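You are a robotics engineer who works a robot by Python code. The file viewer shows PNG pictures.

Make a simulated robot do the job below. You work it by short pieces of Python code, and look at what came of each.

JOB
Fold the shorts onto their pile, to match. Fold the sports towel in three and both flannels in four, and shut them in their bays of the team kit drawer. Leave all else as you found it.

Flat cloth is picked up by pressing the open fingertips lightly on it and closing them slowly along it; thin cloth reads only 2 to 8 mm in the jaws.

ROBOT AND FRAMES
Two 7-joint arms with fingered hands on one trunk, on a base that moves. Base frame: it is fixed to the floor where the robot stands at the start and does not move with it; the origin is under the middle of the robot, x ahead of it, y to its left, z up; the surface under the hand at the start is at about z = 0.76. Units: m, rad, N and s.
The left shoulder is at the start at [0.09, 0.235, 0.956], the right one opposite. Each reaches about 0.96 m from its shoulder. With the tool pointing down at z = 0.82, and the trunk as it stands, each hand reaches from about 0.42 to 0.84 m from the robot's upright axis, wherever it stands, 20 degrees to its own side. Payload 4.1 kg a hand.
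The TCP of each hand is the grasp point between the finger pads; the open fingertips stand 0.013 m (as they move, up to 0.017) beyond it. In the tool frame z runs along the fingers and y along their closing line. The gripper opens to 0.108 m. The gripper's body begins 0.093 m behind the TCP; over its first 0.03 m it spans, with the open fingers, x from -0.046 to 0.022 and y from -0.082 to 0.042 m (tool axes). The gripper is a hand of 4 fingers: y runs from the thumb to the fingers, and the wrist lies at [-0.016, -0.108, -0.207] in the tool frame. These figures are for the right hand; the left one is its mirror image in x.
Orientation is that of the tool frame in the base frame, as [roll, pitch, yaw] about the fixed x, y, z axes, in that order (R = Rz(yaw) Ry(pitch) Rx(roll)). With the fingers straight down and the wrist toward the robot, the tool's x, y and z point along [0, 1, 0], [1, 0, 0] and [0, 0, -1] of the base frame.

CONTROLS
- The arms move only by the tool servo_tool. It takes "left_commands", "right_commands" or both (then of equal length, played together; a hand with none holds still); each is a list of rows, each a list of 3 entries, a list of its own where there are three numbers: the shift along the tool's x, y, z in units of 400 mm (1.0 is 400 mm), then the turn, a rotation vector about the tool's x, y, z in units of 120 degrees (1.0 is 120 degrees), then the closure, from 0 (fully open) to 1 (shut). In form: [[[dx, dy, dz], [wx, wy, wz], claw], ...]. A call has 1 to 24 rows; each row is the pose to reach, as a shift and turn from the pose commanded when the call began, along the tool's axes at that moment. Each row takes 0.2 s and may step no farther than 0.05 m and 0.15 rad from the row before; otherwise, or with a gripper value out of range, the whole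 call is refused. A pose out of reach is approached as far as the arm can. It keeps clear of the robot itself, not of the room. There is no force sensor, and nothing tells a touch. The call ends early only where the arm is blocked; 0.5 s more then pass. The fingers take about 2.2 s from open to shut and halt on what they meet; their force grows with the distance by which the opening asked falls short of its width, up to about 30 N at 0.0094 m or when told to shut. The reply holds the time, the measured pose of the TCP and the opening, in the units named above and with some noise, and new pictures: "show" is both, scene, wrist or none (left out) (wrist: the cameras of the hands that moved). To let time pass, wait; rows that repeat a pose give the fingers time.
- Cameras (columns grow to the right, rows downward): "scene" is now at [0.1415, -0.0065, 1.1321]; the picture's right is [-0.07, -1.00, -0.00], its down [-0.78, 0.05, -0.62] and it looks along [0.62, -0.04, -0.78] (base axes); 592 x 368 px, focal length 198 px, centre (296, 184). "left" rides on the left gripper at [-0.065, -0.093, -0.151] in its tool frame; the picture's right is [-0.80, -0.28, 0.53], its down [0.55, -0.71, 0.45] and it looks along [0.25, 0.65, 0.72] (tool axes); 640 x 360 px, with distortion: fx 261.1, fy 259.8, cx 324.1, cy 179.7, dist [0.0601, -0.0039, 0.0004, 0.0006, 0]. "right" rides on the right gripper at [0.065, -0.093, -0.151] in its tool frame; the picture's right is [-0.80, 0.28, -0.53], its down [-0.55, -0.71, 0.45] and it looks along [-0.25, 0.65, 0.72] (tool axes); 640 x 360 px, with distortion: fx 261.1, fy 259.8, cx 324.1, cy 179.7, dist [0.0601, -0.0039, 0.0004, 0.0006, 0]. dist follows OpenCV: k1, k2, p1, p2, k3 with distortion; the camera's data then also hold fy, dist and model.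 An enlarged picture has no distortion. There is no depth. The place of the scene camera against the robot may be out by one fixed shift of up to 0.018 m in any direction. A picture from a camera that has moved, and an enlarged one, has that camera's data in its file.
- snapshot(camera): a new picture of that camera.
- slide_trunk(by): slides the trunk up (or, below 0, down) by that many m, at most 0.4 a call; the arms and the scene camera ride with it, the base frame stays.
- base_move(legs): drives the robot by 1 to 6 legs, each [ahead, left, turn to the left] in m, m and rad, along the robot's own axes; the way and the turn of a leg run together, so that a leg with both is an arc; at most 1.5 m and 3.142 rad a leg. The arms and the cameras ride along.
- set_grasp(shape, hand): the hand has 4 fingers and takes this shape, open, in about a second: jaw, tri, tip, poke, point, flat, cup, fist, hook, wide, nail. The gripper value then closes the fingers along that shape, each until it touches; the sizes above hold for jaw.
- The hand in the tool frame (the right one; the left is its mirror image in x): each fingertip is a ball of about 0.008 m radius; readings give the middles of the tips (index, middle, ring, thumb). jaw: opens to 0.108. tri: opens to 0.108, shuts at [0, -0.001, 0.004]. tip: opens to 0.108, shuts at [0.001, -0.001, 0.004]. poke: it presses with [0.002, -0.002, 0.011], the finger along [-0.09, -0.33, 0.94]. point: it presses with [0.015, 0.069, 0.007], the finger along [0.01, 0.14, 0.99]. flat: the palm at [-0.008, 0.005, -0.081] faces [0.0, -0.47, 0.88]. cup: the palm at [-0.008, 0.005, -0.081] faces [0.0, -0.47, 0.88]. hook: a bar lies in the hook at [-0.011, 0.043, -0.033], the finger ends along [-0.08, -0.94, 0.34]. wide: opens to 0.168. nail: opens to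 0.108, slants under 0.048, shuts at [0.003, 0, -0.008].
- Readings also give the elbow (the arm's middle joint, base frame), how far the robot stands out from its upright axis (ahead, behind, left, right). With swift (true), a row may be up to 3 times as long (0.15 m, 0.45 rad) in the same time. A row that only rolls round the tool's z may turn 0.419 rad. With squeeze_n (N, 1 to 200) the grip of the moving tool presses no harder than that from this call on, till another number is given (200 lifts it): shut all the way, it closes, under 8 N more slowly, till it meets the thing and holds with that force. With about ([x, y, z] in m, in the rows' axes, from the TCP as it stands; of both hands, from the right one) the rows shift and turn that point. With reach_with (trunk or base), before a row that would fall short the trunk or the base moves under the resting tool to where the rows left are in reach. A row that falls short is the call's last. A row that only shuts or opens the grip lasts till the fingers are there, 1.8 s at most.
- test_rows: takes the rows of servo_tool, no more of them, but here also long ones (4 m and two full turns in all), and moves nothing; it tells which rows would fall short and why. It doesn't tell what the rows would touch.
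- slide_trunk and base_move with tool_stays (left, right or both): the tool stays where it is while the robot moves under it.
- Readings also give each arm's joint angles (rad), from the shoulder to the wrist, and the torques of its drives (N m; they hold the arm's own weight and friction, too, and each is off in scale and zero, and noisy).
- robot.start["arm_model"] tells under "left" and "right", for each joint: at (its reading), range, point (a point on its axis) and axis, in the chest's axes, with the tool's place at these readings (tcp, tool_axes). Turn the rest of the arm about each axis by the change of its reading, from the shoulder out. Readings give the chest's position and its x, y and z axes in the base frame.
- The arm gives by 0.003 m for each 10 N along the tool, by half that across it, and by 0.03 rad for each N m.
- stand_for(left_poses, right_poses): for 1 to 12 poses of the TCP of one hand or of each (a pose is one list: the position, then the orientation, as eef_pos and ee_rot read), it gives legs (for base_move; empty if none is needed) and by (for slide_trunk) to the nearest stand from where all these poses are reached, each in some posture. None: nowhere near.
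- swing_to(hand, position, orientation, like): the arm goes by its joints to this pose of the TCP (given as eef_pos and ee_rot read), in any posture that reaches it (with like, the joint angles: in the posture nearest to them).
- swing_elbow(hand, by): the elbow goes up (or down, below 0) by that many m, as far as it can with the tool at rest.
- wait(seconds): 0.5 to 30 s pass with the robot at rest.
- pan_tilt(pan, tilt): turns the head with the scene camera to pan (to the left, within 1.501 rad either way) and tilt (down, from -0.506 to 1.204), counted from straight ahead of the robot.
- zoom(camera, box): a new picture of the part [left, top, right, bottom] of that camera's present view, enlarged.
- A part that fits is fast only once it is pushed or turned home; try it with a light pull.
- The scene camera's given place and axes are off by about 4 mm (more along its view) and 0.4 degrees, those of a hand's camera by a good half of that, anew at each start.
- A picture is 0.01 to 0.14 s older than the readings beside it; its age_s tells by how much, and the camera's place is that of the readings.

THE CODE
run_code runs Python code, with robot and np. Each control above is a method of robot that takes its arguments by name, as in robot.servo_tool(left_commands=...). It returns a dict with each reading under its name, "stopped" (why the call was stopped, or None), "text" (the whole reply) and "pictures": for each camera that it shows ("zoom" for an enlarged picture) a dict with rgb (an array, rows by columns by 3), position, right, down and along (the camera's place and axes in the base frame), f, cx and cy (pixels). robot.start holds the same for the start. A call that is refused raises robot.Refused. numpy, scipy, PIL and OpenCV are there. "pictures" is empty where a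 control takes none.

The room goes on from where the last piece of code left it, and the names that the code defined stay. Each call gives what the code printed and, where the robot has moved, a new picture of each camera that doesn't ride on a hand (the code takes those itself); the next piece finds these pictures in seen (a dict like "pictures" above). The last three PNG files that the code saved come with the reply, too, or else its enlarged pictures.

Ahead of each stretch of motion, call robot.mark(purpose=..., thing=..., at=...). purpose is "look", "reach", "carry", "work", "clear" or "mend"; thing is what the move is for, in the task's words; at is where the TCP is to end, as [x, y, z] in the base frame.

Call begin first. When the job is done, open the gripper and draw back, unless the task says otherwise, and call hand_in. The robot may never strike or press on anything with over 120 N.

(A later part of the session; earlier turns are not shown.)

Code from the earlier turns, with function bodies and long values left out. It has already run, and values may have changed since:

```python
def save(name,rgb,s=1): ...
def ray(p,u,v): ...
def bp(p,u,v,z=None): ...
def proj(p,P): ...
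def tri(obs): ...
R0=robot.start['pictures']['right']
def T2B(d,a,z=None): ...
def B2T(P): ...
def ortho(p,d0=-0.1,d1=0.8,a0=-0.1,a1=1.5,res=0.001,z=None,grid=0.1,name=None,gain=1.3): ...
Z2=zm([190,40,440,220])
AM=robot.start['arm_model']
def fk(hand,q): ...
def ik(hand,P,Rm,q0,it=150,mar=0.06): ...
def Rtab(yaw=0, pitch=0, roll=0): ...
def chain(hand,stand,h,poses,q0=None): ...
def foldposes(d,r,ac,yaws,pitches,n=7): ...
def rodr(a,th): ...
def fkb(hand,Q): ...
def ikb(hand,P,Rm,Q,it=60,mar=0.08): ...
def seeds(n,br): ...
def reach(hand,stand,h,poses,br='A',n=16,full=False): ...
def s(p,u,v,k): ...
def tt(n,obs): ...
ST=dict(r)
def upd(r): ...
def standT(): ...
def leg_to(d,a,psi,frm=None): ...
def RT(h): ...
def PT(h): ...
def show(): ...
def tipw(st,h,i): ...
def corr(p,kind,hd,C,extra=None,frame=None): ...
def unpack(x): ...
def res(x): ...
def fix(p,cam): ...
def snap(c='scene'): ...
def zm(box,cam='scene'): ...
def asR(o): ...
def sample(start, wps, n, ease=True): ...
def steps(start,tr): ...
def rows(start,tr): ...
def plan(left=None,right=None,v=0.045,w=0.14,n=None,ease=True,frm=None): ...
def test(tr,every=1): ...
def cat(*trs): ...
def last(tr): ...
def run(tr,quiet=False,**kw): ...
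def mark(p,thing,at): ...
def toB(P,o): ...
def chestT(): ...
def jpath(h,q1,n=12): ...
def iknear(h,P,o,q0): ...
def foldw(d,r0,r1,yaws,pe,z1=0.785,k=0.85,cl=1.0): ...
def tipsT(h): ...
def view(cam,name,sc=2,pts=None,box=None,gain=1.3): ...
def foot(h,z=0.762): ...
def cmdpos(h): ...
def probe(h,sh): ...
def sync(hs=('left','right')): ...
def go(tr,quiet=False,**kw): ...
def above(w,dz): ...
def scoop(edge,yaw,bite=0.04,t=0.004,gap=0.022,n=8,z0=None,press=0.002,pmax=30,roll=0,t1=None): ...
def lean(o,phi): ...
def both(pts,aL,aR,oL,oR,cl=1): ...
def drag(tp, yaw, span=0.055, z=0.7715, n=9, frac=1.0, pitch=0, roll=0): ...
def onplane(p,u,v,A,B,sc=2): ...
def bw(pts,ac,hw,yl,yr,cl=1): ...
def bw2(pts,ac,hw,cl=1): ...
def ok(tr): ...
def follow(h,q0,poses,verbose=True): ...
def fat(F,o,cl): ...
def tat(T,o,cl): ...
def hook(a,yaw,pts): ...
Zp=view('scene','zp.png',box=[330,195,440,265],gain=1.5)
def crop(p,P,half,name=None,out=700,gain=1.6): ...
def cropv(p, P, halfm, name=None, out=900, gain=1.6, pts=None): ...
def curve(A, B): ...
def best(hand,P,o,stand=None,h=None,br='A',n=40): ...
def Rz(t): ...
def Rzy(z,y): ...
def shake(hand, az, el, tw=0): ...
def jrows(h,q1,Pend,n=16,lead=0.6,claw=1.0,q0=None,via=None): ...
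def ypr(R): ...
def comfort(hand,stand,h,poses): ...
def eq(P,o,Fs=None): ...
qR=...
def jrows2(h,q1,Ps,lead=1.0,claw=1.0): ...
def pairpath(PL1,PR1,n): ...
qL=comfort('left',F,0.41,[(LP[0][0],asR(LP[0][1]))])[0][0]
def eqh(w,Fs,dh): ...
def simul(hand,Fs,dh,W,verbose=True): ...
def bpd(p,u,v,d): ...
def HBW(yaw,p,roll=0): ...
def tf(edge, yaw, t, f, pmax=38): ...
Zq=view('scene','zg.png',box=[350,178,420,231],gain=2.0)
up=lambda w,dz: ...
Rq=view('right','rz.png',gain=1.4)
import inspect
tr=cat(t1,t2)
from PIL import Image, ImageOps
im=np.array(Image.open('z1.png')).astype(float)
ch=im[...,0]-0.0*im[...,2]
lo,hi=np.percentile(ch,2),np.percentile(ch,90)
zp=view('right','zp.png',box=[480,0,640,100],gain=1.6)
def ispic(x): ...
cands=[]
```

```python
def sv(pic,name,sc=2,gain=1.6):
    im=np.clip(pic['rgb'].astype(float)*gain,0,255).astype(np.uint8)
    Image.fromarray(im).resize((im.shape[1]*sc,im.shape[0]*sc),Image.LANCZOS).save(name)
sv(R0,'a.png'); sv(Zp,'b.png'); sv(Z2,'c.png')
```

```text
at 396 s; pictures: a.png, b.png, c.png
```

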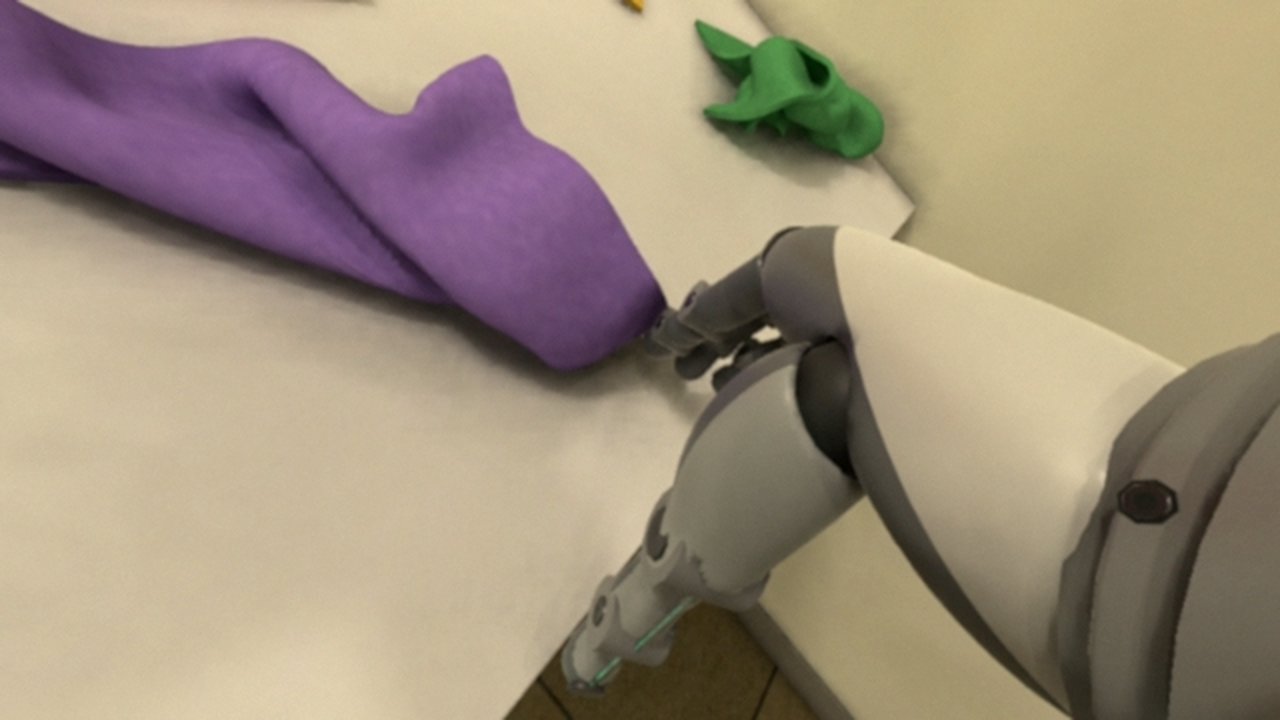

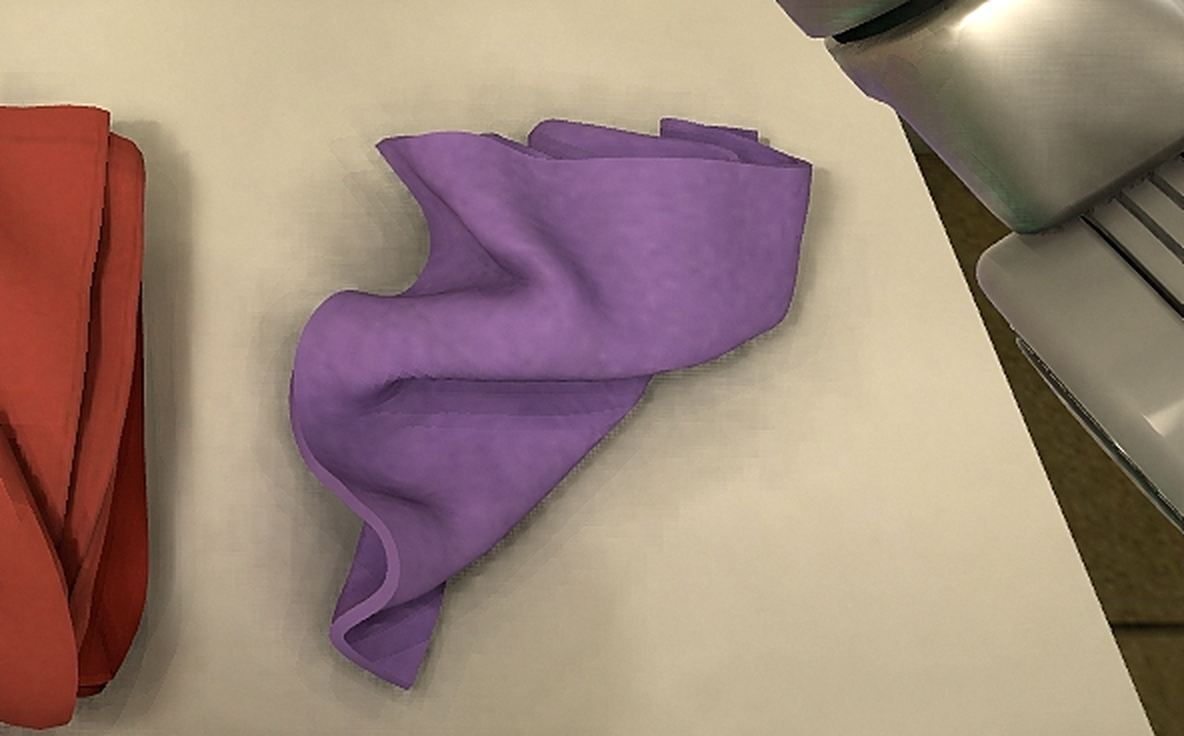

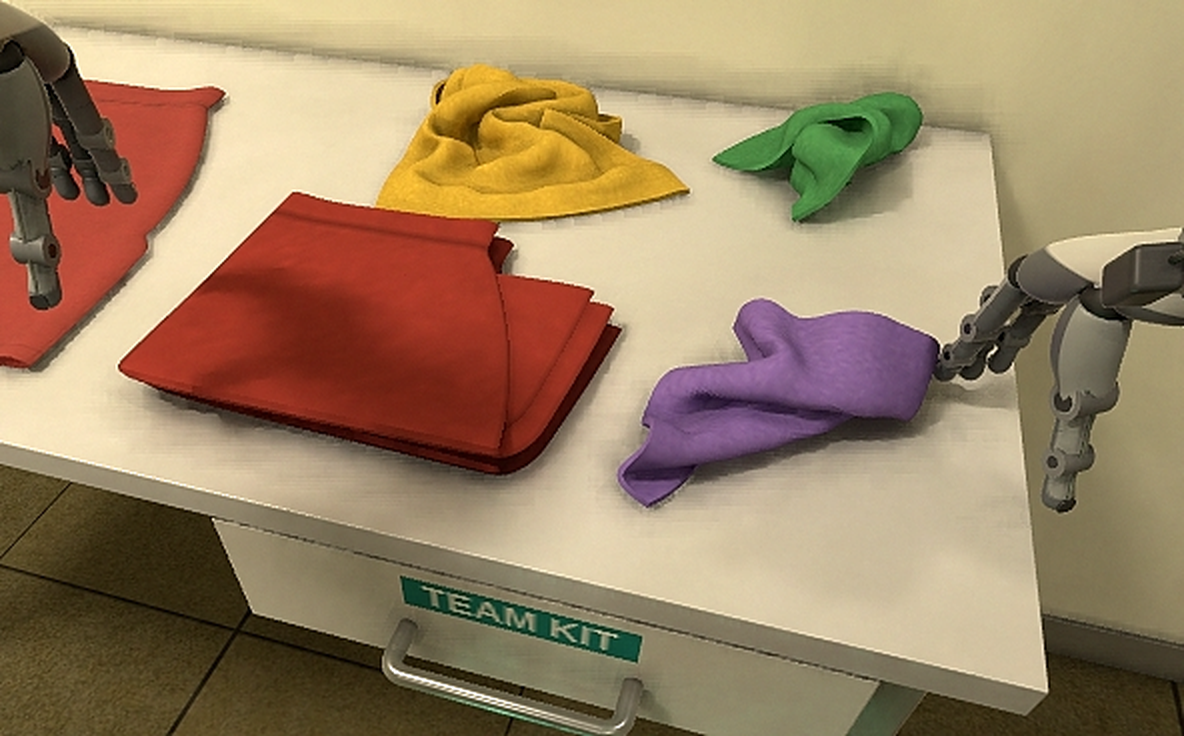

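```python
tt('near tip',[s(Zp,408,688,2),s(zp,320,505,2),s(Z2,648,505,2)])
tt('raised',[s(Zp,376,146,2),s(zp,531,91,2),s(Z2,733,327,2)])
eA=[(408,688),(375,672),(345,652),(335,635),(350,617),(380,597),(392,570),(383,535),(355,505),(320,470),(300,430),(293,390),(297,345),(315,308),(342,291)]
eB=[(320,505),(305,470),(297,420),(300,385),(325,362),(380,345),(440,328),(475,305),(495,275),(480,250),(430,245),(370,245)]
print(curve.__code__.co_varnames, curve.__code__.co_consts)
zq=view('scene','zq.png',box=[180,110,260,160],gain=1.6)
```

```text
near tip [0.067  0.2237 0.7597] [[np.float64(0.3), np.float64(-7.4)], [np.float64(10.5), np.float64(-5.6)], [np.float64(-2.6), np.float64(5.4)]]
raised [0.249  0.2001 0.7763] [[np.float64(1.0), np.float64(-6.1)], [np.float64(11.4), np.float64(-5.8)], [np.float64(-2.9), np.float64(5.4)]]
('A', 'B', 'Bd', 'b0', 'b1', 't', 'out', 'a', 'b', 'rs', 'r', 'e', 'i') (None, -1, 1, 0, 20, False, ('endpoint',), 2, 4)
at 396 s; pictures: zq.png
```

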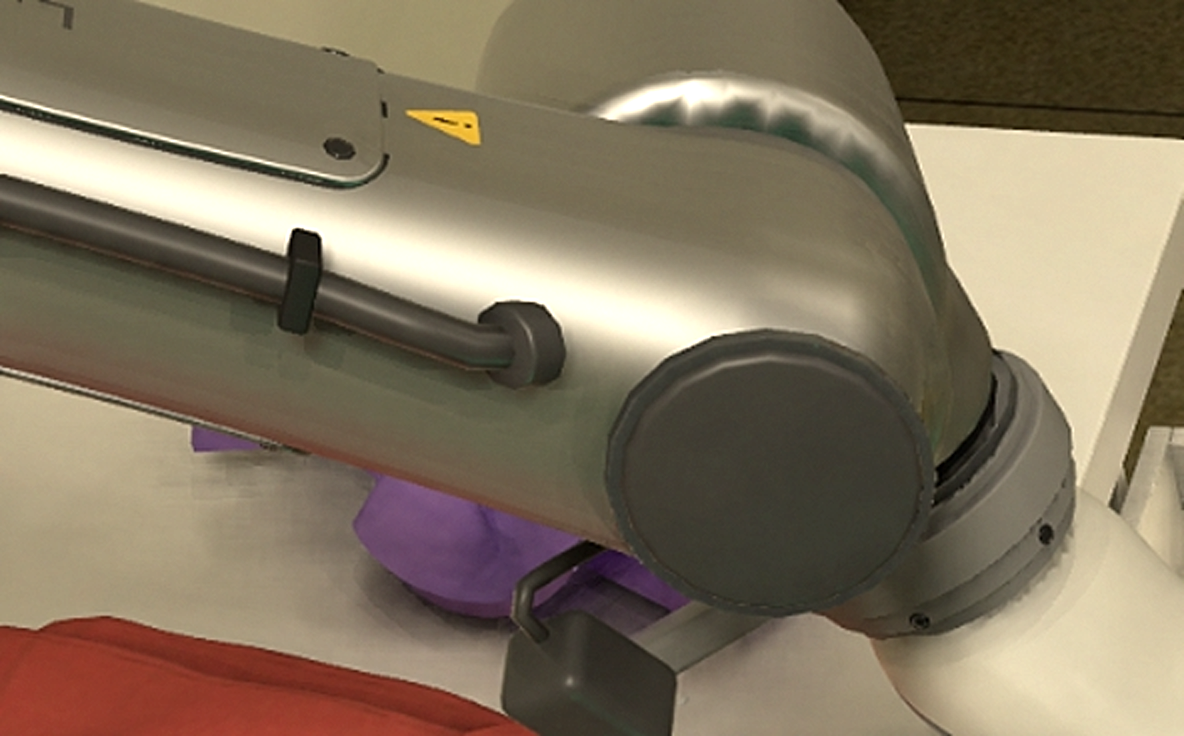

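```python
eA=[(408,688),(375,672),(345,652),(335,635),(350,617),(380,597),(392,570),(383,535),(355,505),(320,470),(300,430),(293,390),(297,345),(315,308),(342,291)]
eZ=[(648,505),(632,492),(621,477),(622,466),(635,455),(648,438),(650,428),(645,420),(648,402),(655,385),(668,372)]
cv_=curve([s(Zp,u_,v_,2) for u_,v_ in eA[:10]],[s(zp,u_,v_,2) for u_,v_ in [(a_-10,b_+3) for a_,b_ in eB]])
print(cv_)
o=ortho(Zp,0.02,0.32,0.02,0.34,0.0004,z=0.78,grid=0.02,name='o.png',gain=1.6)
c_=cropv(Zq,T2B(0.14,0.2,0.78),0.14,name='q.png')
c_=cropv(Rq,T2B(0.12,0.2,0.78),0.14,name='q2.png')
```

```text
[0.0643 0.2245 0.755 ] 5.2 0
[0.0685 0.2325 0.7554] 0.4 19
[0.0736 0.2419 0.7589] 0.2 41
[0.0657 0.2572 0.8014] 0.2 186
[0.071  0.2516 0.801 ] 0.2 176
[0.0951 0.2231 0.7455] 0.4 26
[0.1059 0.2153 0.7396] 0.4 22
[0.105  0.2278 0.7746] 0.1 117
[0.124  0.2263 0.7495] 0.1 81
[0.1283 0.2418 0.7691] 0.1 218
[[0.06429186 0.22450679 0.754965  ]
 [0.06854569 0.23253975 0.7554305 ]
 [0.07364398 0.24188042 0.75890709]
 [0.065681   0.25716124 0.80142008]
 [0.0710312  0.25156982 0.80097469]
 [0.0951162  0.22306553 0.74550041]
 [0.10586352 0.21534065 0.73961555]
 [0.10496642 0.22778432 0.7745971 ]
 [0.12397835 0.22630174 0.7494986 ]
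 [0.12827844 0.24178981 0.76905707]]
at 396 s; pictures: o.png, q.png, q2.png
```

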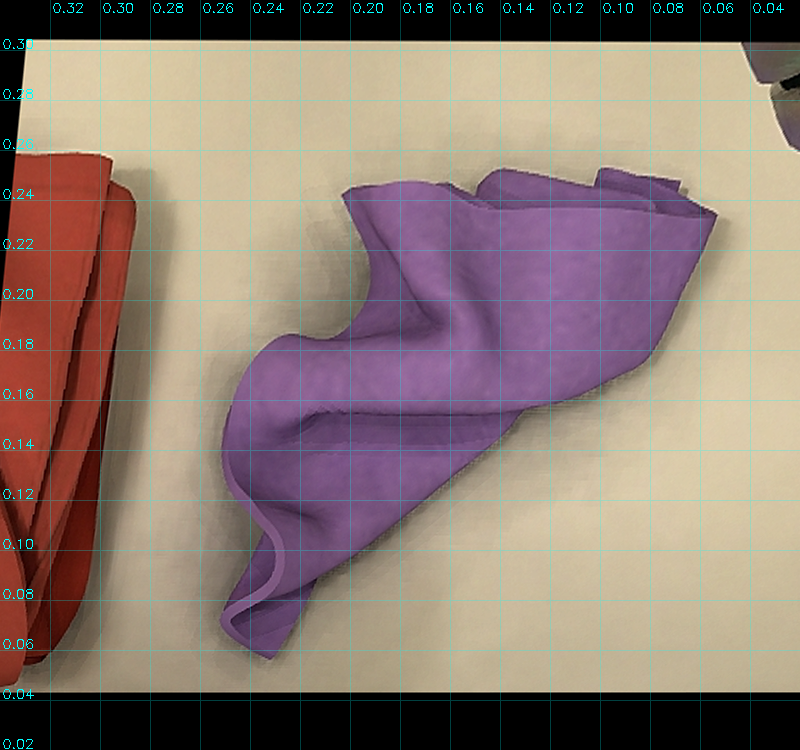

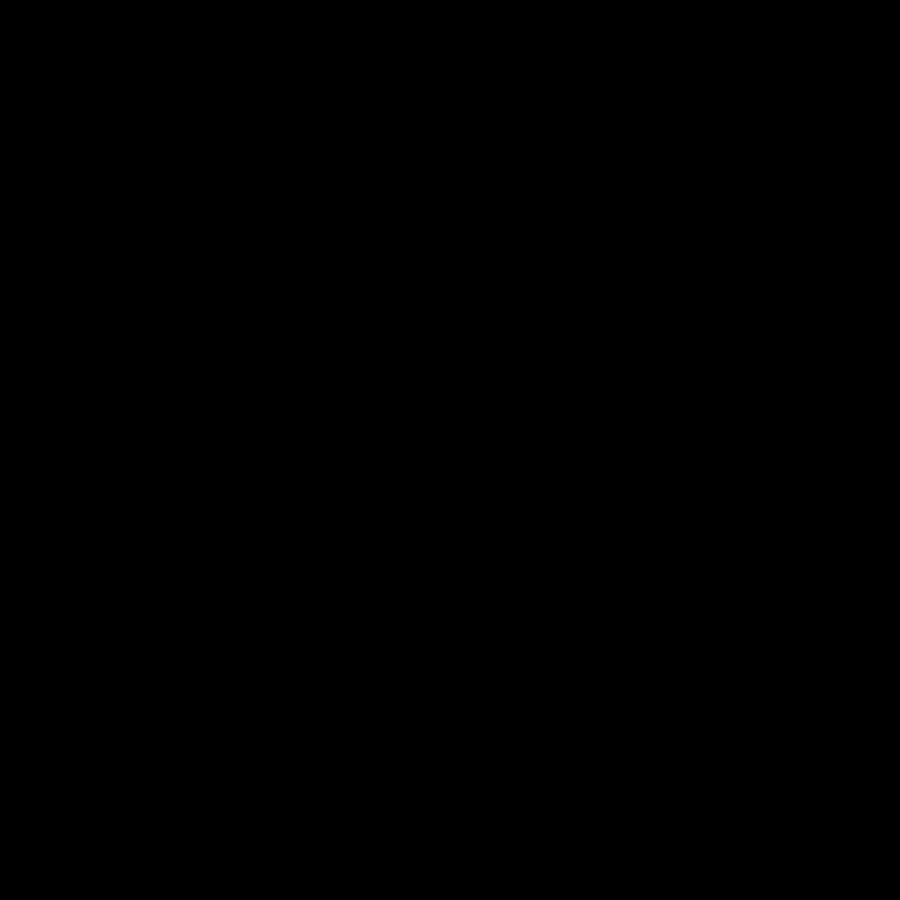

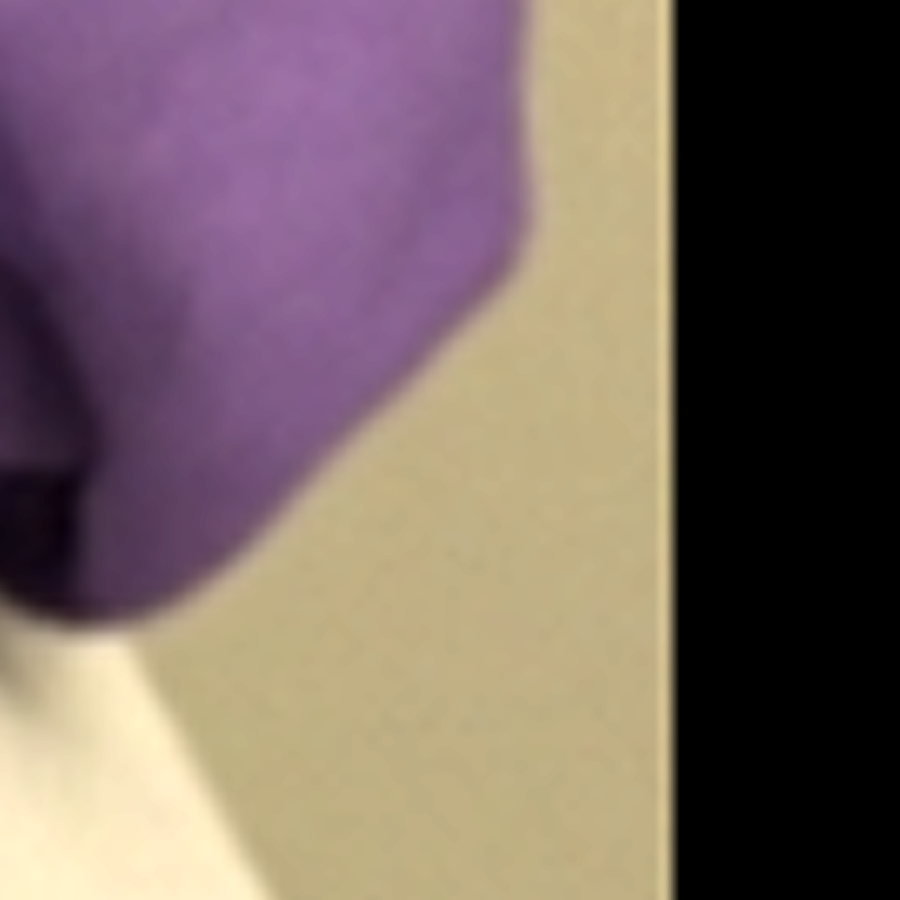

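```python
import linecache
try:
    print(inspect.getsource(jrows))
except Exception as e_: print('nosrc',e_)
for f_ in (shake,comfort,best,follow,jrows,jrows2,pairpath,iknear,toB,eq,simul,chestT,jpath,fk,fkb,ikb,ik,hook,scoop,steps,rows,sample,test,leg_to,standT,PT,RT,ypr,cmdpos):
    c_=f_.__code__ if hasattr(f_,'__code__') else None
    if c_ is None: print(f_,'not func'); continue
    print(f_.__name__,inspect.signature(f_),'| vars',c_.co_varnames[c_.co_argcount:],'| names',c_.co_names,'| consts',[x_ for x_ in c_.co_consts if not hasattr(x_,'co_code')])
print({k_:(v_ if k_!='text' and k_!='pictures' else None) for k_,v_ in ST.items()} if isinstance(ST,dict) else ST)
```

```text
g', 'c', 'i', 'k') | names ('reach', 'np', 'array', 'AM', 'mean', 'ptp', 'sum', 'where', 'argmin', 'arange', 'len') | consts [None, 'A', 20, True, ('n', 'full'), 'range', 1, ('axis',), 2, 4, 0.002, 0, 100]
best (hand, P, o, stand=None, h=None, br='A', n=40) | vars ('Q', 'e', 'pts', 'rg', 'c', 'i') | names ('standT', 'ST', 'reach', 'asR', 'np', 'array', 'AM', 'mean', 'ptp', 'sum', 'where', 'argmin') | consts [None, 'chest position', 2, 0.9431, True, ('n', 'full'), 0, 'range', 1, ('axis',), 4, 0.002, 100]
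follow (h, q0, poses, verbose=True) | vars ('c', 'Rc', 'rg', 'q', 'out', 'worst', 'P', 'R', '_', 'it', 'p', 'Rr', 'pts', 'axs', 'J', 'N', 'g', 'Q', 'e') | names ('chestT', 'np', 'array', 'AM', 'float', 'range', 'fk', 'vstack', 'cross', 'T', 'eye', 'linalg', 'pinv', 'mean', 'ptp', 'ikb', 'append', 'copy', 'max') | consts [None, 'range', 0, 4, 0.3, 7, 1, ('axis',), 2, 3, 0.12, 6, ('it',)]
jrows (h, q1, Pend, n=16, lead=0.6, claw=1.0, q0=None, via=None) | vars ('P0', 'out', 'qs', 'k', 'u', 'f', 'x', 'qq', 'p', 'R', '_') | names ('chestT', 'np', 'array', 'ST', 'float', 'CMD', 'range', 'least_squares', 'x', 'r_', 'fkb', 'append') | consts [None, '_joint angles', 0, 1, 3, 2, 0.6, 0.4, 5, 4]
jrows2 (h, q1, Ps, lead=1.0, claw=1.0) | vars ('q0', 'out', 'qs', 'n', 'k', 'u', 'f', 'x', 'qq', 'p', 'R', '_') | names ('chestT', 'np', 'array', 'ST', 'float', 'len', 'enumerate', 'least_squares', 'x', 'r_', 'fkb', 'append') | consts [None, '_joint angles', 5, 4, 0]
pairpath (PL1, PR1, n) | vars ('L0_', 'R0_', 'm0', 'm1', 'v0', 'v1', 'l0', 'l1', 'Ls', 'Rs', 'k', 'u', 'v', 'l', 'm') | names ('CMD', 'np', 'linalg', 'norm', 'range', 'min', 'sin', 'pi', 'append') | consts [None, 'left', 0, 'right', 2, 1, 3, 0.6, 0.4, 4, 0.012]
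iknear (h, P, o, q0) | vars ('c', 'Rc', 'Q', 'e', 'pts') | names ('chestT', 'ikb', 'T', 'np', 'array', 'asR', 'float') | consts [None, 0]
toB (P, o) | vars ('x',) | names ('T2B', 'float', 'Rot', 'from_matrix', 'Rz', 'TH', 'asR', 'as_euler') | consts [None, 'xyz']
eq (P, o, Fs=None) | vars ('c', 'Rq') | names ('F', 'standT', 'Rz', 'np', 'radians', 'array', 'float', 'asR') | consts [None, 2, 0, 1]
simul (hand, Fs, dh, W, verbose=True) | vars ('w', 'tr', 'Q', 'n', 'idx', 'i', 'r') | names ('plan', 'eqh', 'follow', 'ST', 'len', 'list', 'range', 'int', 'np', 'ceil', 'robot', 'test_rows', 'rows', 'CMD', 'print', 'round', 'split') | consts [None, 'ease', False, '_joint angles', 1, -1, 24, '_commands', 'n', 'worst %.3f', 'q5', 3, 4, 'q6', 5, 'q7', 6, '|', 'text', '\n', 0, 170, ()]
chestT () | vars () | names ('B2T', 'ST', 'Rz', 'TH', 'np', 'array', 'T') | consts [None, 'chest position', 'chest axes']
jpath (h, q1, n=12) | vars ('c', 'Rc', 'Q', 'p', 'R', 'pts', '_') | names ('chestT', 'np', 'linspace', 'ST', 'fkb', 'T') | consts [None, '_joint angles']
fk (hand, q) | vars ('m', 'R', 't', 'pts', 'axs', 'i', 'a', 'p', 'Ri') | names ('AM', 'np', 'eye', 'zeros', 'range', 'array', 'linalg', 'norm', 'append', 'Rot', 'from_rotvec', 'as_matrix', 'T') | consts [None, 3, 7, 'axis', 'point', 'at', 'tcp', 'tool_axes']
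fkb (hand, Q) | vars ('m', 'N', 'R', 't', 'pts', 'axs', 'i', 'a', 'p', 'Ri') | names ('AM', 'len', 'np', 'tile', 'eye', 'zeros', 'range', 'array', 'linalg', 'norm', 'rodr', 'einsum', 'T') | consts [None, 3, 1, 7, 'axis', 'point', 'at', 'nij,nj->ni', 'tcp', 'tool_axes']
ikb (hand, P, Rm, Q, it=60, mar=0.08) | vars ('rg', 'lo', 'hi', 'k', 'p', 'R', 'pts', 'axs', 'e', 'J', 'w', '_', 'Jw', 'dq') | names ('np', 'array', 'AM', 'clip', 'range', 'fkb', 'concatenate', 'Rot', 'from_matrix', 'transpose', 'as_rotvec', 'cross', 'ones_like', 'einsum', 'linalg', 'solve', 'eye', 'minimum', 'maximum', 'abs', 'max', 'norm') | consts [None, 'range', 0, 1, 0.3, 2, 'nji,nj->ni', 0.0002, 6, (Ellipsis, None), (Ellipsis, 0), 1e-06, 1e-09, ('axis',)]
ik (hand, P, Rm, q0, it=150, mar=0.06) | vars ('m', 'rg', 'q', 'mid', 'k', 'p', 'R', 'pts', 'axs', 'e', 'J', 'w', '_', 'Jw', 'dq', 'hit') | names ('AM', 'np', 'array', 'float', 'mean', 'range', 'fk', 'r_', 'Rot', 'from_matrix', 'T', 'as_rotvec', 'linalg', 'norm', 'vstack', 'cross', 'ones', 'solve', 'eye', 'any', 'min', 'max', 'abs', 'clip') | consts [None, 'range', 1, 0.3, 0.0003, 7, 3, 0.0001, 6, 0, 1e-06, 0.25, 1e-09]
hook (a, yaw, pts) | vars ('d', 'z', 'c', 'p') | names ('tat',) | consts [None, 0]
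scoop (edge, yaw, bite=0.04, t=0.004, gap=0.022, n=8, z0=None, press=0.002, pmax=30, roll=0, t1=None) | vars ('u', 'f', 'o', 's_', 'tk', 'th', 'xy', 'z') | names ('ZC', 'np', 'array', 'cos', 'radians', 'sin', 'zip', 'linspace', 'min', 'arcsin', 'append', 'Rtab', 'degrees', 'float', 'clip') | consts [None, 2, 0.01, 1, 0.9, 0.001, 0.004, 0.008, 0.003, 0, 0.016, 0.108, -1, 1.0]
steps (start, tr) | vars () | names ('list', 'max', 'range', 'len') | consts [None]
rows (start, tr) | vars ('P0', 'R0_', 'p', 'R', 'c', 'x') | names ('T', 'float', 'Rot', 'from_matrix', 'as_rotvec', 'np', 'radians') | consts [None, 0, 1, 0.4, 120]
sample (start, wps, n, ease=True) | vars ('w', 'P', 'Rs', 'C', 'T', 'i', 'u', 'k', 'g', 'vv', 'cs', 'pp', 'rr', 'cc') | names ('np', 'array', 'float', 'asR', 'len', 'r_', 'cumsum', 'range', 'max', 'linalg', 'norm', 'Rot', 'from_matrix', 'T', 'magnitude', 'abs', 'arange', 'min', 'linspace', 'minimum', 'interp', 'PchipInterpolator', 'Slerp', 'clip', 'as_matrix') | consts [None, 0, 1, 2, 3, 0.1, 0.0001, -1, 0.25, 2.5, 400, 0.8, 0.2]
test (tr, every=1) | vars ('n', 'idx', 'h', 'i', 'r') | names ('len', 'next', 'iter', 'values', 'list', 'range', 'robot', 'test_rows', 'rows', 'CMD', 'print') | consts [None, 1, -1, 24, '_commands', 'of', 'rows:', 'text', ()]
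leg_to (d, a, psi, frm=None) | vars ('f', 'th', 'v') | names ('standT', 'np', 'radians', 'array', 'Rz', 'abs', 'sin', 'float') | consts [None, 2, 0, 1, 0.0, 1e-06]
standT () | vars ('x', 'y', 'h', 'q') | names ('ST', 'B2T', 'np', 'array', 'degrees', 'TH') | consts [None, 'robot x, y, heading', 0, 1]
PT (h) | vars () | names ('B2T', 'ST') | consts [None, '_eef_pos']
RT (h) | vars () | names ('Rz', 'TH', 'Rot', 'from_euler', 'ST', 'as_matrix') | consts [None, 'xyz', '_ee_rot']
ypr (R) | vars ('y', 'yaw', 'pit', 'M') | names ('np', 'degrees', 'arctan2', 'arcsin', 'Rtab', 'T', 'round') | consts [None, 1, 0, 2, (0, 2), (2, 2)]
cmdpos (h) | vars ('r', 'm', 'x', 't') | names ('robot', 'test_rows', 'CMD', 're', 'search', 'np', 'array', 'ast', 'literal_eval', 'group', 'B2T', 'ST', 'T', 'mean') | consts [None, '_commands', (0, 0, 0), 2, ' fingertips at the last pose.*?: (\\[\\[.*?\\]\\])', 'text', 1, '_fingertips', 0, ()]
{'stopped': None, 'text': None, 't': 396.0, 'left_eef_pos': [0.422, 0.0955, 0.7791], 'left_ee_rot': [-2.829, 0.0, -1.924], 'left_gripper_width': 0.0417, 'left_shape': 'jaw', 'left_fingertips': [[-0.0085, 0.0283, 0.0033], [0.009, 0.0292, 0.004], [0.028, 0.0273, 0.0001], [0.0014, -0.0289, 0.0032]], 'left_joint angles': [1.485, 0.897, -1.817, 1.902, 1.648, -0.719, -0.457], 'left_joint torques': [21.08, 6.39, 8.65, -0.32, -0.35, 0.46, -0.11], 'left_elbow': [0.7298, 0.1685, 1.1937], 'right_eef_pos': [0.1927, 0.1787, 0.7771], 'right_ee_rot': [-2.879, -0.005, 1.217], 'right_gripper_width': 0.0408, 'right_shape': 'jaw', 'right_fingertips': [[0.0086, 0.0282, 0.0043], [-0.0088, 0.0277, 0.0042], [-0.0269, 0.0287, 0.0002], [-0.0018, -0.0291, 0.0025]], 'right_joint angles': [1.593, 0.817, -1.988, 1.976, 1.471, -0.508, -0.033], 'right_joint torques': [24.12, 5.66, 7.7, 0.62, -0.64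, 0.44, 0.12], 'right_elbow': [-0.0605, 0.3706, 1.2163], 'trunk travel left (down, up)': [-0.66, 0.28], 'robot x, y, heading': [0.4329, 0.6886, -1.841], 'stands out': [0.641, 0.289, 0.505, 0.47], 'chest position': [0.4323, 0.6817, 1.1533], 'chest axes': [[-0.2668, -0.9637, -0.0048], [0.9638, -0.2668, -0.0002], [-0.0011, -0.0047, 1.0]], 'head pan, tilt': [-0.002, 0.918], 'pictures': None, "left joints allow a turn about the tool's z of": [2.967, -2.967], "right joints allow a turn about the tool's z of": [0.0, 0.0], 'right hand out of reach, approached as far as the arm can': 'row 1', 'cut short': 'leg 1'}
at 396 s; pictures: none, as the robot has not moved
```

```python
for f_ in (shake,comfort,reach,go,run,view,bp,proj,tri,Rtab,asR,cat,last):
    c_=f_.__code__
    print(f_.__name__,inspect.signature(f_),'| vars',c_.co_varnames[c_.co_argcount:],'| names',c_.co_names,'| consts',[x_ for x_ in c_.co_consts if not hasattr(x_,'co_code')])
print(AM['left']['range'],AM['right']['range'])
print(np.round(shake('left',-48,10),3)); print(np.round(shake('right',48,10),3))
print(ypr(shake('left',-48,10)),ypr(shake('right',48,10)))
print(np.round(Rtab(-35,0,50),3))
print('qR',qR,'qL',qL)
print(type(tr),list(tr.keys()),tr['left'][0])
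```

```text
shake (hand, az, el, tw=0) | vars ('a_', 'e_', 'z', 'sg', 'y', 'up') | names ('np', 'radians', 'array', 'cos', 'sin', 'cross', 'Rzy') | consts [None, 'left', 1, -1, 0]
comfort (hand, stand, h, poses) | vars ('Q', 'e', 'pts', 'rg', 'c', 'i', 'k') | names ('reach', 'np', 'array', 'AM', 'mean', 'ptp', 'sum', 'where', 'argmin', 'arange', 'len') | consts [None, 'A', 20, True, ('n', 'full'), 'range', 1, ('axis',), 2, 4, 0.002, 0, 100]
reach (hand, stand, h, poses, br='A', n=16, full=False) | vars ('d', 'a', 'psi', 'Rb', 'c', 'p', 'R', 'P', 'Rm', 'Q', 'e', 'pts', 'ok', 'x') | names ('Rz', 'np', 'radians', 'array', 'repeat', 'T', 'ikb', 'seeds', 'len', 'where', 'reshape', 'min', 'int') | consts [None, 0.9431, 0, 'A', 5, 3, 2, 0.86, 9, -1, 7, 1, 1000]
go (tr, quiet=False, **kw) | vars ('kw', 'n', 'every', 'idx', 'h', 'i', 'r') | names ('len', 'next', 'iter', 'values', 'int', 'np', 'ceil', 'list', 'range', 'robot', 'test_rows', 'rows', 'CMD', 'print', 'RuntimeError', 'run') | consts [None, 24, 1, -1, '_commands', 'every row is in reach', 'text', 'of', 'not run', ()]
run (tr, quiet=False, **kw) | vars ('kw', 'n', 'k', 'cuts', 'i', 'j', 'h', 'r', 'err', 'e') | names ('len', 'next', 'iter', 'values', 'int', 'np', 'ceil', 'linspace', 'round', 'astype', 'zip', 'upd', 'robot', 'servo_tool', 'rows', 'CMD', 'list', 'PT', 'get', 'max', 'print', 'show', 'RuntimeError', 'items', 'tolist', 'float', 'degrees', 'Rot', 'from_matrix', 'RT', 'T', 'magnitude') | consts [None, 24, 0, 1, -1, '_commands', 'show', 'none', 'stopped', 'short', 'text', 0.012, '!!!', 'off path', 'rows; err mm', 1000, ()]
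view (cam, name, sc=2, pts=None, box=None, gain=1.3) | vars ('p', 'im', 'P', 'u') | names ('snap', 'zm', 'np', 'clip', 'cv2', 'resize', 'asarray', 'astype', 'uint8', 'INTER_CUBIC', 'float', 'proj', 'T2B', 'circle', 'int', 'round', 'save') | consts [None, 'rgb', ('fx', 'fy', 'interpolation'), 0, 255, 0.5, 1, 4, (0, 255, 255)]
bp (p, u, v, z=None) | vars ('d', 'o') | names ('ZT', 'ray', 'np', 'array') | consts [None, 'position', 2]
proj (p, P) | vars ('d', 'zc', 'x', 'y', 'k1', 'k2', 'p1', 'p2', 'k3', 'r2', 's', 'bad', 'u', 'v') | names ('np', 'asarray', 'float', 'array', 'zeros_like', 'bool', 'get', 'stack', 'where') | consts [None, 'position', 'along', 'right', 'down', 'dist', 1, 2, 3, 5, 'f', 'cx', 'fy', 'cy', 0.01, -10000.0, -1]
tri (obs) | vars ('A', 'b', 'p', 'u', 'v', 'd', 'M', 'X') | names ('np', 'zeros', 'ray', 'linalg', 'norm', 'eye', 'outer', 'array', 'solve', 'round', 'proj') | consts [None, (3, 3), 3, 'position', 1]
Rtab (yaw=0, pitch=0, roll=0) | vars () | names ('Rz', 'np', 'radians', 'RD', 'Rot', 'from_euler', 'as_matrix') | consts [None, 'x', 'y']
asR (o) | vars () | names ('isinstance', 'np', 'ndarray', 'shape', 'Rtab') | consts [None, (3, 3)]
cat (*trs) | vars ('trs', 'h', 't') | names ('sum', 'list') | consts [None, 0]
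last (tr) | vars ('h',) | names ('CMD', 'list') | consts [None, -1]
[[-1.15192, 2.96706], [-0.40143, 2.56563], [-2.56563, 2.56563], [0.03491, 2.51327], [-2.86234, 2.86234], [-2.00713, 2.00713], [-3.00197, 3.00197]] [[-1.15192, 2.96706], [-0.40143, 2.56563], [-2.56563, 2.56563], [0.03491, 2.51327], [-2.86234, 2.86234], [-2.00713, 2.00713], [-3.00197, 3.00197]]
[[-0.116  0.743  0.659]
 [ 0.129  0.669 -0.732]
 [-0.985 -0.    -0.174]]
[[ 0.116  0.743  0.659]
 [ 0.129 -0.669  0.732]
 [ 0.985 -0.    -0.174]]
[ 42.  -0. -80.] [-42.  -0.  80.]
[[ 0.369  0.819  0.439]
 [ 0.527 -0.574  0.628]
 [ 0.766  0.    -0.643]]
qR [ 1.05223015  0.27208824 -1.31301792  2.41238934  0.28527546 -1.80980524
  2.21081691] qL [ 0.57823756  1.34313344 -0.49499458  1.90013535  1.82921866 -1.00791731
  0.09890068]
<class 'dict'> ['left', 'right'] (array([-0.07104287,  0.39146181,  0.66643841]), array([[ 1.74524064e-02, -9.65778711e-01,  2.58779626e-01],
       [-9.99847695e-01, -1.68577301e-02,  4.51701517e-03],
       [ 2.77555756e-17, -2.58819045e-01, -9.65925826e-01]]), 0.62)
at 396 s; pictures: none, as the robot has not moved
```

```python
pk=[((0.245,0.20,0.785),Rtab(-145,25,0)),((0.245,0.20,0.785),Rtab(-120,15,0)),((0.25,0.18,0.785),Rtab(-175,25,0)),((0.26,0.21,0.88),Rtab(-145,20,0))]
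for st_ in [(-0.277,0.948,-84.1),(-0.28,0.85,-84),(-0.29,0.85,-70),(-0.30,0.84,-57),(-0.34,0.84,-57)]:
    for h_ in (0.21,):
        print(st_,h_)
        out=comfort('left',st_,h_,pk)
        print(out)
```

```text
7115,  0.29380748,  0.94760549]],

       [[-0.10493388,  0.89882663,  1.1536    ],
        [-0.03344619,  0.88621152,  1.16591135],
        [ 0.03656698,  0.79863339,  1.14109365],
        [ 0.18961742,  0.5787624 ,  1.10849271],
        [ 0.25605533,  0.49357689,  1.08642526],
        [ 0.3961754 ,  0.31206683,  1.04104756],
        [ 0.35860684,  0.28534551,  1.01116171]]]))
(-0.28, 0.85, -84) 0.21
(array([[ 0.67298672,  0.77268445,  0.00589378,  0.84926104,  1.7034344 ,
        -1.43360508, -1.37904353],
       [ 0.44687245,  0.92194708, -0.24870459,  1.40631206,  1.45341102,
        -0.9125304 , -0.61751969],
       [ 0.88811974,  0.73878457, -0.03086654,  0.59148265,  1.60761102,
        -1.87816985, -1.71571225],
       [ 0.68110223,  0.9690212 , -0.15311965,  1.09263601,  1.83422179,
        -1.39834379, -1.13694069]]), array([  0.44610769,   0.11385034, 101.06786592,   0.42544032]), array([[[-0.10784832,  0.80112702,  1.1536    ],
        [-0.03459631,  0.79517415,  1.1580617 ],
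        [ 0.04524042,  0.73926278,  1.09733521],
        [ 0.22854789,  0.58386758,  0.97452963],
        [ 0.28782059,  0.49199588,  0.96025106],
        [ 0.40621245,  0.29324861,  0.92676132],
        [ 0.36647577,  0.26536121,  0.9010343 ]],

       [[-0.10784832,  0.80112702,  1.1536    ],
        [-0.03426559,  0.79940063,  1.15554989],
        [ 0.0582561 ,  0.76834812,  1.09502577],
        [ 0.26864194,  0.66572789,  0.9607224 ],
        [ 0.29007868,  0.55763345,  0.95703479],
        [ 0.33804319,  0.3288584 ,  0.95681537],
        [ 0.31635638,  0.29132313,  0.92306072]],

       [[-0.10784832,  0.80112702,  1.1536    ],
        [-0.03580908,  0.7898318 ,  1.1637964 ],
        [ 0.03407146,  0.70635329,  1.12724867],
        [ 0.18890035,  0.49380894,  1.06655744],
        [ 0.25592515,  0.41357006,  1.03152975],
        [ 0.3987645 ,  0.24309181,  0.95960788],
        [ 0.35163272,  0.23741334,  0.93195033]],

       [[-0.10784832,  0.80112702,  1.1536    ],
        [-0.03461443,  0.79503361,  1.15816816],
        [ 0.05955511,  0.74773469,  1.11253266],
        [ 0.27343942,  0.61063251,  1.02149967],
        [ 0.32132134,  0.51167518,  1.03000308],
        [ 0.41052882,  0.29574415,  1.03738457],
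        [ 0.3727646 ,  0.26926159,  1.00753281]]]))
(-0.29, 0.85, -70) 0.21
(array([[ 0.96274242,  0.51917016, -0.10865508,  0.60597272,  1.578154  ,
        -1.43784295, -1.47266855],
       [ 0.80014102,  0.67738437, -0.49022334,  1.11884889,  1.47799198,
        -0.94515007, -0.75503625],
       [ 1.0218776 ,  0.52442901, -0.20323222,  0.62880653,  1.60110146,
        -1.77044872, -1.67987089],
       [ 1.11729298,  0.60900389, -0.2462605 ,  0.5645236 ,  1.63440344,
        -1.50986504, -1.36881437]]), array([100.51891898,   0.13138639, 100.89488984,   0.58779399]), array([[[-0.11113851,  0.84422602,  1.1536    ],
        [-0.03861776,  0.8499435 ,  1.16496887],
        [ 0.03041835,  0.76806835,  1.12351811],
        [ 0.18579601,  0.55928884,  1.05210796],
        [ 0.25171591,  0.47969789,  1.01367118],
        [ 0.39072236,  0.30976017,  0.93343994],
        [ 0.35134992,  0.28142774,  0.90763928]],

       [[-0.11113851,  0.84422602,  1.1536    ],
        [-0.03843685,  0.85405591,  1.15984834],
        [ 0.0464546 ,  0.80322313,  1.10156318],
        [ 0.23571458,  0.65665998,  0.97694212],
        [ 0.26781494,  0.55150948,  0.96854694],
        [ 0.33803283,  0.32886521,  0.95681444],
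        [ 0.31635638,  0.29132313,  0.92306072]],

       [[-0.11113851,  0.84422602,  1.1536    ],
        [-0.03874714,  0.84934271,  1.16603013],
        [ 0.02872189,  0.76383541,  1.12964164],
        [ 0.17680914,  0.5465484 ,  1.06892073],
        [ 0.24023329,  0.46210272,  1.03723725],
        [ 0.37413519,  0.28212874,  0.97152332],
        [ 0.32844404,  0.27303674,  0.94239869]],

       [[-0.11113851,  0.84422602,  1.1536    ],
        [-0.0386498 ,  0.84977572,  1.1652528 ],
        [ 0.039685  ,  0.77350397,  1.13012492],
        [ 0.21392182,  0.57600331,  1.07125617],
        [ 0.27811   ,  0.48697553,  1.06069811],
        [ 0.41051388,  0.29575646,  1.03739255],
        [ 0.3727646 ,  0.26926159,  1.00753281]]]))
(-0.3, 0.84, -57) 0.21
(array([[ 1.07201851,  0.3154535 , -0.24030896,  0.58858373,  1.57051909,
        -1.39560314, -1.46256614],
       [ 1.09943293,  0.35700729, -0.57471057,  0.64573595,  1.56653048,
        -0.98918232, -1.0377698 ],
       [ 1.10840794,  0.32544489, -0.32559584,  0.64660456,  1.58124318,
        -1.66134303, -1.67284014],
       [ 1.19133327,  0.38658345, -0.3028829 ,  0.61467777,  1.57523348,
        -1.46673852, -1.32981419]]), array([100.54580781,   0.28876377, 100.79272006, 100.54445662]), array([[[-0.12442386,  0.87460908,  1.1536    ],
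        [-0.05506354,  0.89539545,  1.16695188],
        [ 0.01202119,  0.8108924 ,  1.12762549],
        [ 0.16166296,  0.59637128,  1.06115339],
        [ 0.22607519,  0.51532416,  1.02320647],
        [ 0.36131367,  0.34204699,  0.94368135],
        [ 0.32304202,  0.31259776,  0.91747803]],

       [[-0.12442386,  0.87460908,  1.1536    ],
        [-0.05504943,  0.89652424,  1.16491879],
        [ 0.01881714,  0.82249126,  1.11747897],
        [ 0.17881379,  0.62638062,  1.02381896],
        [ 0.23011673,  0.53127873,  1.00188313],
        [ 0.33800998,  0.32887632,  0.95681676],
        [ 0.31635638,  0.29132313,  0.92306072]],

       [[-0.12442386,  0.87460908,  1.1536    ],
        [-0.05509756,  0.8950849 ,  1.16759303],
        [ 0.01155045,  0.80879201,  1.13154763],
        [ 0.15701794,  0.58961096,  1.07130325],
        [ 0.21887489,  0.50336475,  1.04142266],
        [ 0.34900963,  0.31941986,  0.97923025],
        [ 0.30538847,  0.30582217,  0.9487198 ]],

       [[-0.12442386,  0.87460908,  1.1536    ],
        [-0.05524904,  0.89436513,  1.1692762 ],
        [ 0.01638064,  0.80816338,  1.14425344],
        [ 0.17311567,  0.59102613,  1.11084608],
        [ 0.24093922,  0.50690154,  1.0889244 ],
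        [ 0.3834828 ,  0.32731562,  1.04343929],
        [ 0.34679199,  0.29965612,  1.01331742]]]))
(-0.34, 0.84, -57) 0.21
(array([[ 1.08833698,  0.3481383 , -0.22840371,  0.54500607,  1.57716765,
        -1.43429329, -1.49884493],
       [ 1.12519955,  0.35954788, -0.5131909 ,  0.54508949,  1.57231427,
        -1.03254469, -1.13467257],
       [ 1.1517981 ,  0.36879929, -0.30955873,  0.55312797,  1.57358248,
        -1.80376824, -1.71822129],
       [ 1.23879104,  0.40792205, -0.29902532,  0.49195502,  1.58169265,
        -1.5128516 , -1.41355536]]), array([100.59495282, 100.35927151, 101.01936071, 100.66737197]), array([[[-0.16442386,  0.87460908,  1.1536    ],
        [-0.09507901,  0.89523621,  1.16727528],
        [-0.02500621,  0.81189558,  1.130781  ],
        [ 0.13162684,  0.60038319,  1.07112275],
        [ 0.19989982,  0.52312917,  1.03203111],
        [ 0.34345014,  0.35784827,  0.95009089],
        [ 0.30546286,  0.32840154,  0.92347422]],

       [[-0.16442386,  0.87460908,  1.1536    ],
        [-0.095108  ,  0.8950115 ,  1.1677511 ],
        [-0.02733068,  0.80908277,  1.13296349],
        [ 0.11760731,  0.58947835,  1.07298524],
        [ 0.18468226,  0.51006596,  1.03621348],
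        [ 0.32369086,  0.33956862,  0.95718225],
        [ 0.30210398,  0.30194346,  0.92346365]],

       [[-0.16442386,  0.87460908,  1.1536    ],
        [-0.09516431,  0.8946987 ,  1.16845671],
        [-0.024882  ,  0.8089877 ,  1.13842821],
        [ 0.12868914,  0.59186222,  1.09257034],
        [ 0.19745269,  0.51183375,  1.06056163],
        [ 0.34370068,  0.34169851,  0.99495523],
        [ 0.29957799,  0.33203679,  0.96367537]],

       [[-0.16442386,  0.87460908,  1.1536    ],
        [-0.09537535,  0.89401014,  1.17024638],
        [-0.02253361,  0.80732719,  1.15106731],
        [ 0.13632054,  0.59003372,  1.13158865],
        [ 0.20973397,  0.51234707,  1.1045185 ],
        [ 0.364416  ,  0.34638681,  1.04822167],
        [ 0.32822091,  0.31885027,  1.01739563]]]))
at 396 s; pictures: none, as the robot has not moved
```

```python
def cf(hand,st_,h_,poses):
    Q_,c_,pts_=comfort(hand,st_,h_,[(np.array(P_,float),asR(o_)) for P_,o_ in poses])
    print(hand,st_,h_)
    for q_,k_,e_ in zip(Q_,c_,pts_): print('   ',np.round(q_,2),'%.2f'%k_,'elbow',np.round(e_[3],2))
cf('left',(-0.28,0.81,-88),0.21,pk)
cf('left',(-0.28,0.81,-88),0.15,pk)
Lp=[((0.21,0.715,1.03),(-108,0,-40)),((0.21,0.94,0.83),(-108,0,-40)),((0.21,0.785,0.786),(-108,-26,-30))]
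Rp_=[((-0.03,0.715,1.05),(-90,0,25)),((-0.03,0.955,0.84),(-90,0,25)),((-0.03,0.77,0.786),(-90,-26,20))]
for st_ in [(-0.34,1.14,-57),(-0.30,1.22,-70),(-0.28,1.28,-78)]:
    cf('left',st_,0.41,Lp); cf('right',st_,0.41,Rp_)
```

```text
left (-0.28, 0.81, -88) 0.21
    [ 0.4   0.91  0.05  1.15  1.85 -1.35 -1.28] 0.42 elbow [0.26 0.6  0.96]
    [ 0.2   0.99 -0.07  1.59  1.44 -0.91 -0.57] 0.13 elbow [0.28 0.67 0.95]
    [ 0.79  0.81  0.05  0.6   1.62 -1.92 -1.74] 101.14 elbow [0.2  0.45 1.06]
    [ 0.41  1.09  0.    1.32  1.91 -1.35 -1.07] 0.42 elbow [0.3  0.62 1.01]
left (-0.28, 0.81, -88) 0.15
    [ 0.4   1.03 -0.02  1.26  1.96 -1.3  -1.18] 0.43 elbow [0.28 0.61 0.93]
    [ 0.22  1.12 -0.1   1.67  1.51 -0.89 -0.46] 0.14 elbow [0.3  0.67 0.94]
    [ 0.87  0.91 -0.13  0.58  1.81 -1.91 -1.69] 101.17 elbow [0.21 0.45 1.03]
    [ 0.45  1.09  0.11  1.38  1.86 -1.45 -0.95] 0.47 elbow [0.3  0.61 0.96]
left (-0.34, 1.14, -57) 0.41
    [ 0.83  0.76 -0.55  1.19  1.87 -1.42 -0.33] 0.44 elbow [0.23 1.08 1.2 ]
    [ 0.3   0.86 -0.43  1.32  1.87 -1.34 -0.71] 0.39 elbow [0.2  1.25 1.12]
    [ 0.78  0.52 -0.82  0.81  1.48 -1.32 -0.45] 0.31 elbow [0.17 1.04 1.14]
right (-0.34, 1.14, -57) 0.41
    [ 0.33 -0.09 -0.79  2.04 -0.45 -1.83  1.41] 1.29 elbow [-0.37  0.87  1.  ]
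    [-0.21 -0.15 -1.23  1.57 -0.95 -1.38  1.92] 1.02 elbow [-0.46  1.05  0.98]
    [ 0.29  0.14 -0.98  1.62  0.08 -1.39  1.84] 0.57 elbow [-0.45  0.83  0.99]
left (-0.3, 1.22, -70) 0.41
    [ 0.7   0.9  -0.46  1.29  1.88 -1.3  -0.23] 0.37 elbow [0.28 1.1  1.2 ]
    [ 0.1   0.93 -0.31  1.46  1.88 -1.18 -0.6 ] 0.33 elbow [0.25 1.28 1.12]
    [ 0.68  0.67 -0.78  0.94  1.53 -1.24 -0.3 ] 0.25 elbow [0.22 1.06 1.14]
right (-0.3, 1.22, -70) 0.41
    [ 0.77  0.28 -1.09  1.99  0.11 -1.71  1.87] 0.91 elbow [-0.44  0.79  1.1 ]
    [-0.14 -0.09 -1.21  1.65 -0.8  -1.26  1.71] 0.78 elbow [-0.46  1.13  0.98]
    [ 0.57  0.19 -1.18  1.48  0.35 -1.23  1.83] 0.46 elbow [-0.45  0.86  1.04]
left (-0.28, 1.28, -78) 0.41
    [ 0.63  0.92 -0.33  1.25  1.82 -1.31 -0.21] 0.35 elbow [0.28 1.1  1.19]
    [ 0.    0.89 -0.17  1.47  1.83 -1.17 -0.54] 0.32 elbow [0.26 1.29 1.11]
    [ 0.66  0.7  -0.71  0.87  1.54 -1.22 -0.29] 0.24 elbow [0.22 1.06 1.14]
right (-0.28, 1.28, -78) 0.41
    [ 0.92  0.28 -1.16  1.83  0.26 -1.5   1.86] 0.63 elbow [-0.46  0.84  1.14]
    [ 0.02 -0.04 -1.24  1.65 -0.62 -1.25  1.67] 0.67 elbow [-0.45  1.15  0.97]
    [ 0.74  0.12 -1.27  1.27  0.54 -1.09  1.73] 0.43 elbow [-0.43  0.9   1.08]
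at 396 s; pictures: none, as the robot has not moved
```

```python
def rel(st_,x_,y_,z_):
    c_,s__=np.cos(np.radians(st_[2])),np.sin(np.radians(st_[2]))
    return np.array([st_[0]+c_*x_-s__*y_, st_[1]+s__*x_+c_*y_, z_])
SP1=(-0.28,0.81,-88.0)
cur=tuple(standT())
print(cur)
Pq,Rq_=eq(np.array([0.255,0.205,0.90]),Rtab(-140,20,0),SP1)[:2]
print(Pq,ypr(Rq_))
LWp=[((-0.03,0.385,0.88),(-170,-8,0),0.6),((0.10,0.365,0.93),(-152,8,0),0.55),(Pq+[0,0,0.02],Rq_,0.5)]
RWp=[((-0.35,0.39,0.86),(-15,-10,15),0.6),(rel(cur,0.48,-0.24,0.92),shake('right',cur[2]+48,25),0.5)]
tr=plan(left=LWp,right=RWp)
print(len(tr['left']))
for h_ in ('left','right'):
    out=follow(h_,ST[h_+'_joint angles'],[(x_[0],x_[1]) for x_ in tr[h_]],verbose=False)
    print(h_,np.round(np.array(out[0])[::2],2),out[1])
r_=test(tr)
S2_=(-0.32,1.16,-62)
cf('left',S2_,0.41,[(rel(S2_,0.65,0.03,1.26),(S2_[2]+35,0,-50)),(rel(S2_,0.65,0.03,1.26),(S2_[2]+15,0,-50))])
cf('right',S2_,0.41,[(rel(S2_,0.62,-0.03,1.12),shake('right',S2_[2]+48,3)),(rel(S2_,0.62,-0.05,1.0),shake('right',S2_[2]+48,16)),(rel(S2_,0.48,-0.24,1.12),shake('right',S2_[2]+48,25))])
```

```text
(np.float64(-0.2771508717507205), np.float64(0.9477671130762474), np.float64(-84.08761414278918))
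[0.29788207 0.3806806  0.9       ] [-136.   20.   -0.]
21
Traceback (most recent call last):
  File "code189", line 14, in <module>
    out=follow(h_,ST[h_+'_joint angles'],[(x_[0],x_[1]) for x_ in tr[h_]],verbose=False)
  File "code68", line 7, in follow
    for P,R,_ in poses:
        ^^^^^
ValueError: not enough values to unpack (expected 3, got 2)
at 396 s; pictures: none, as the robot has not moved
```

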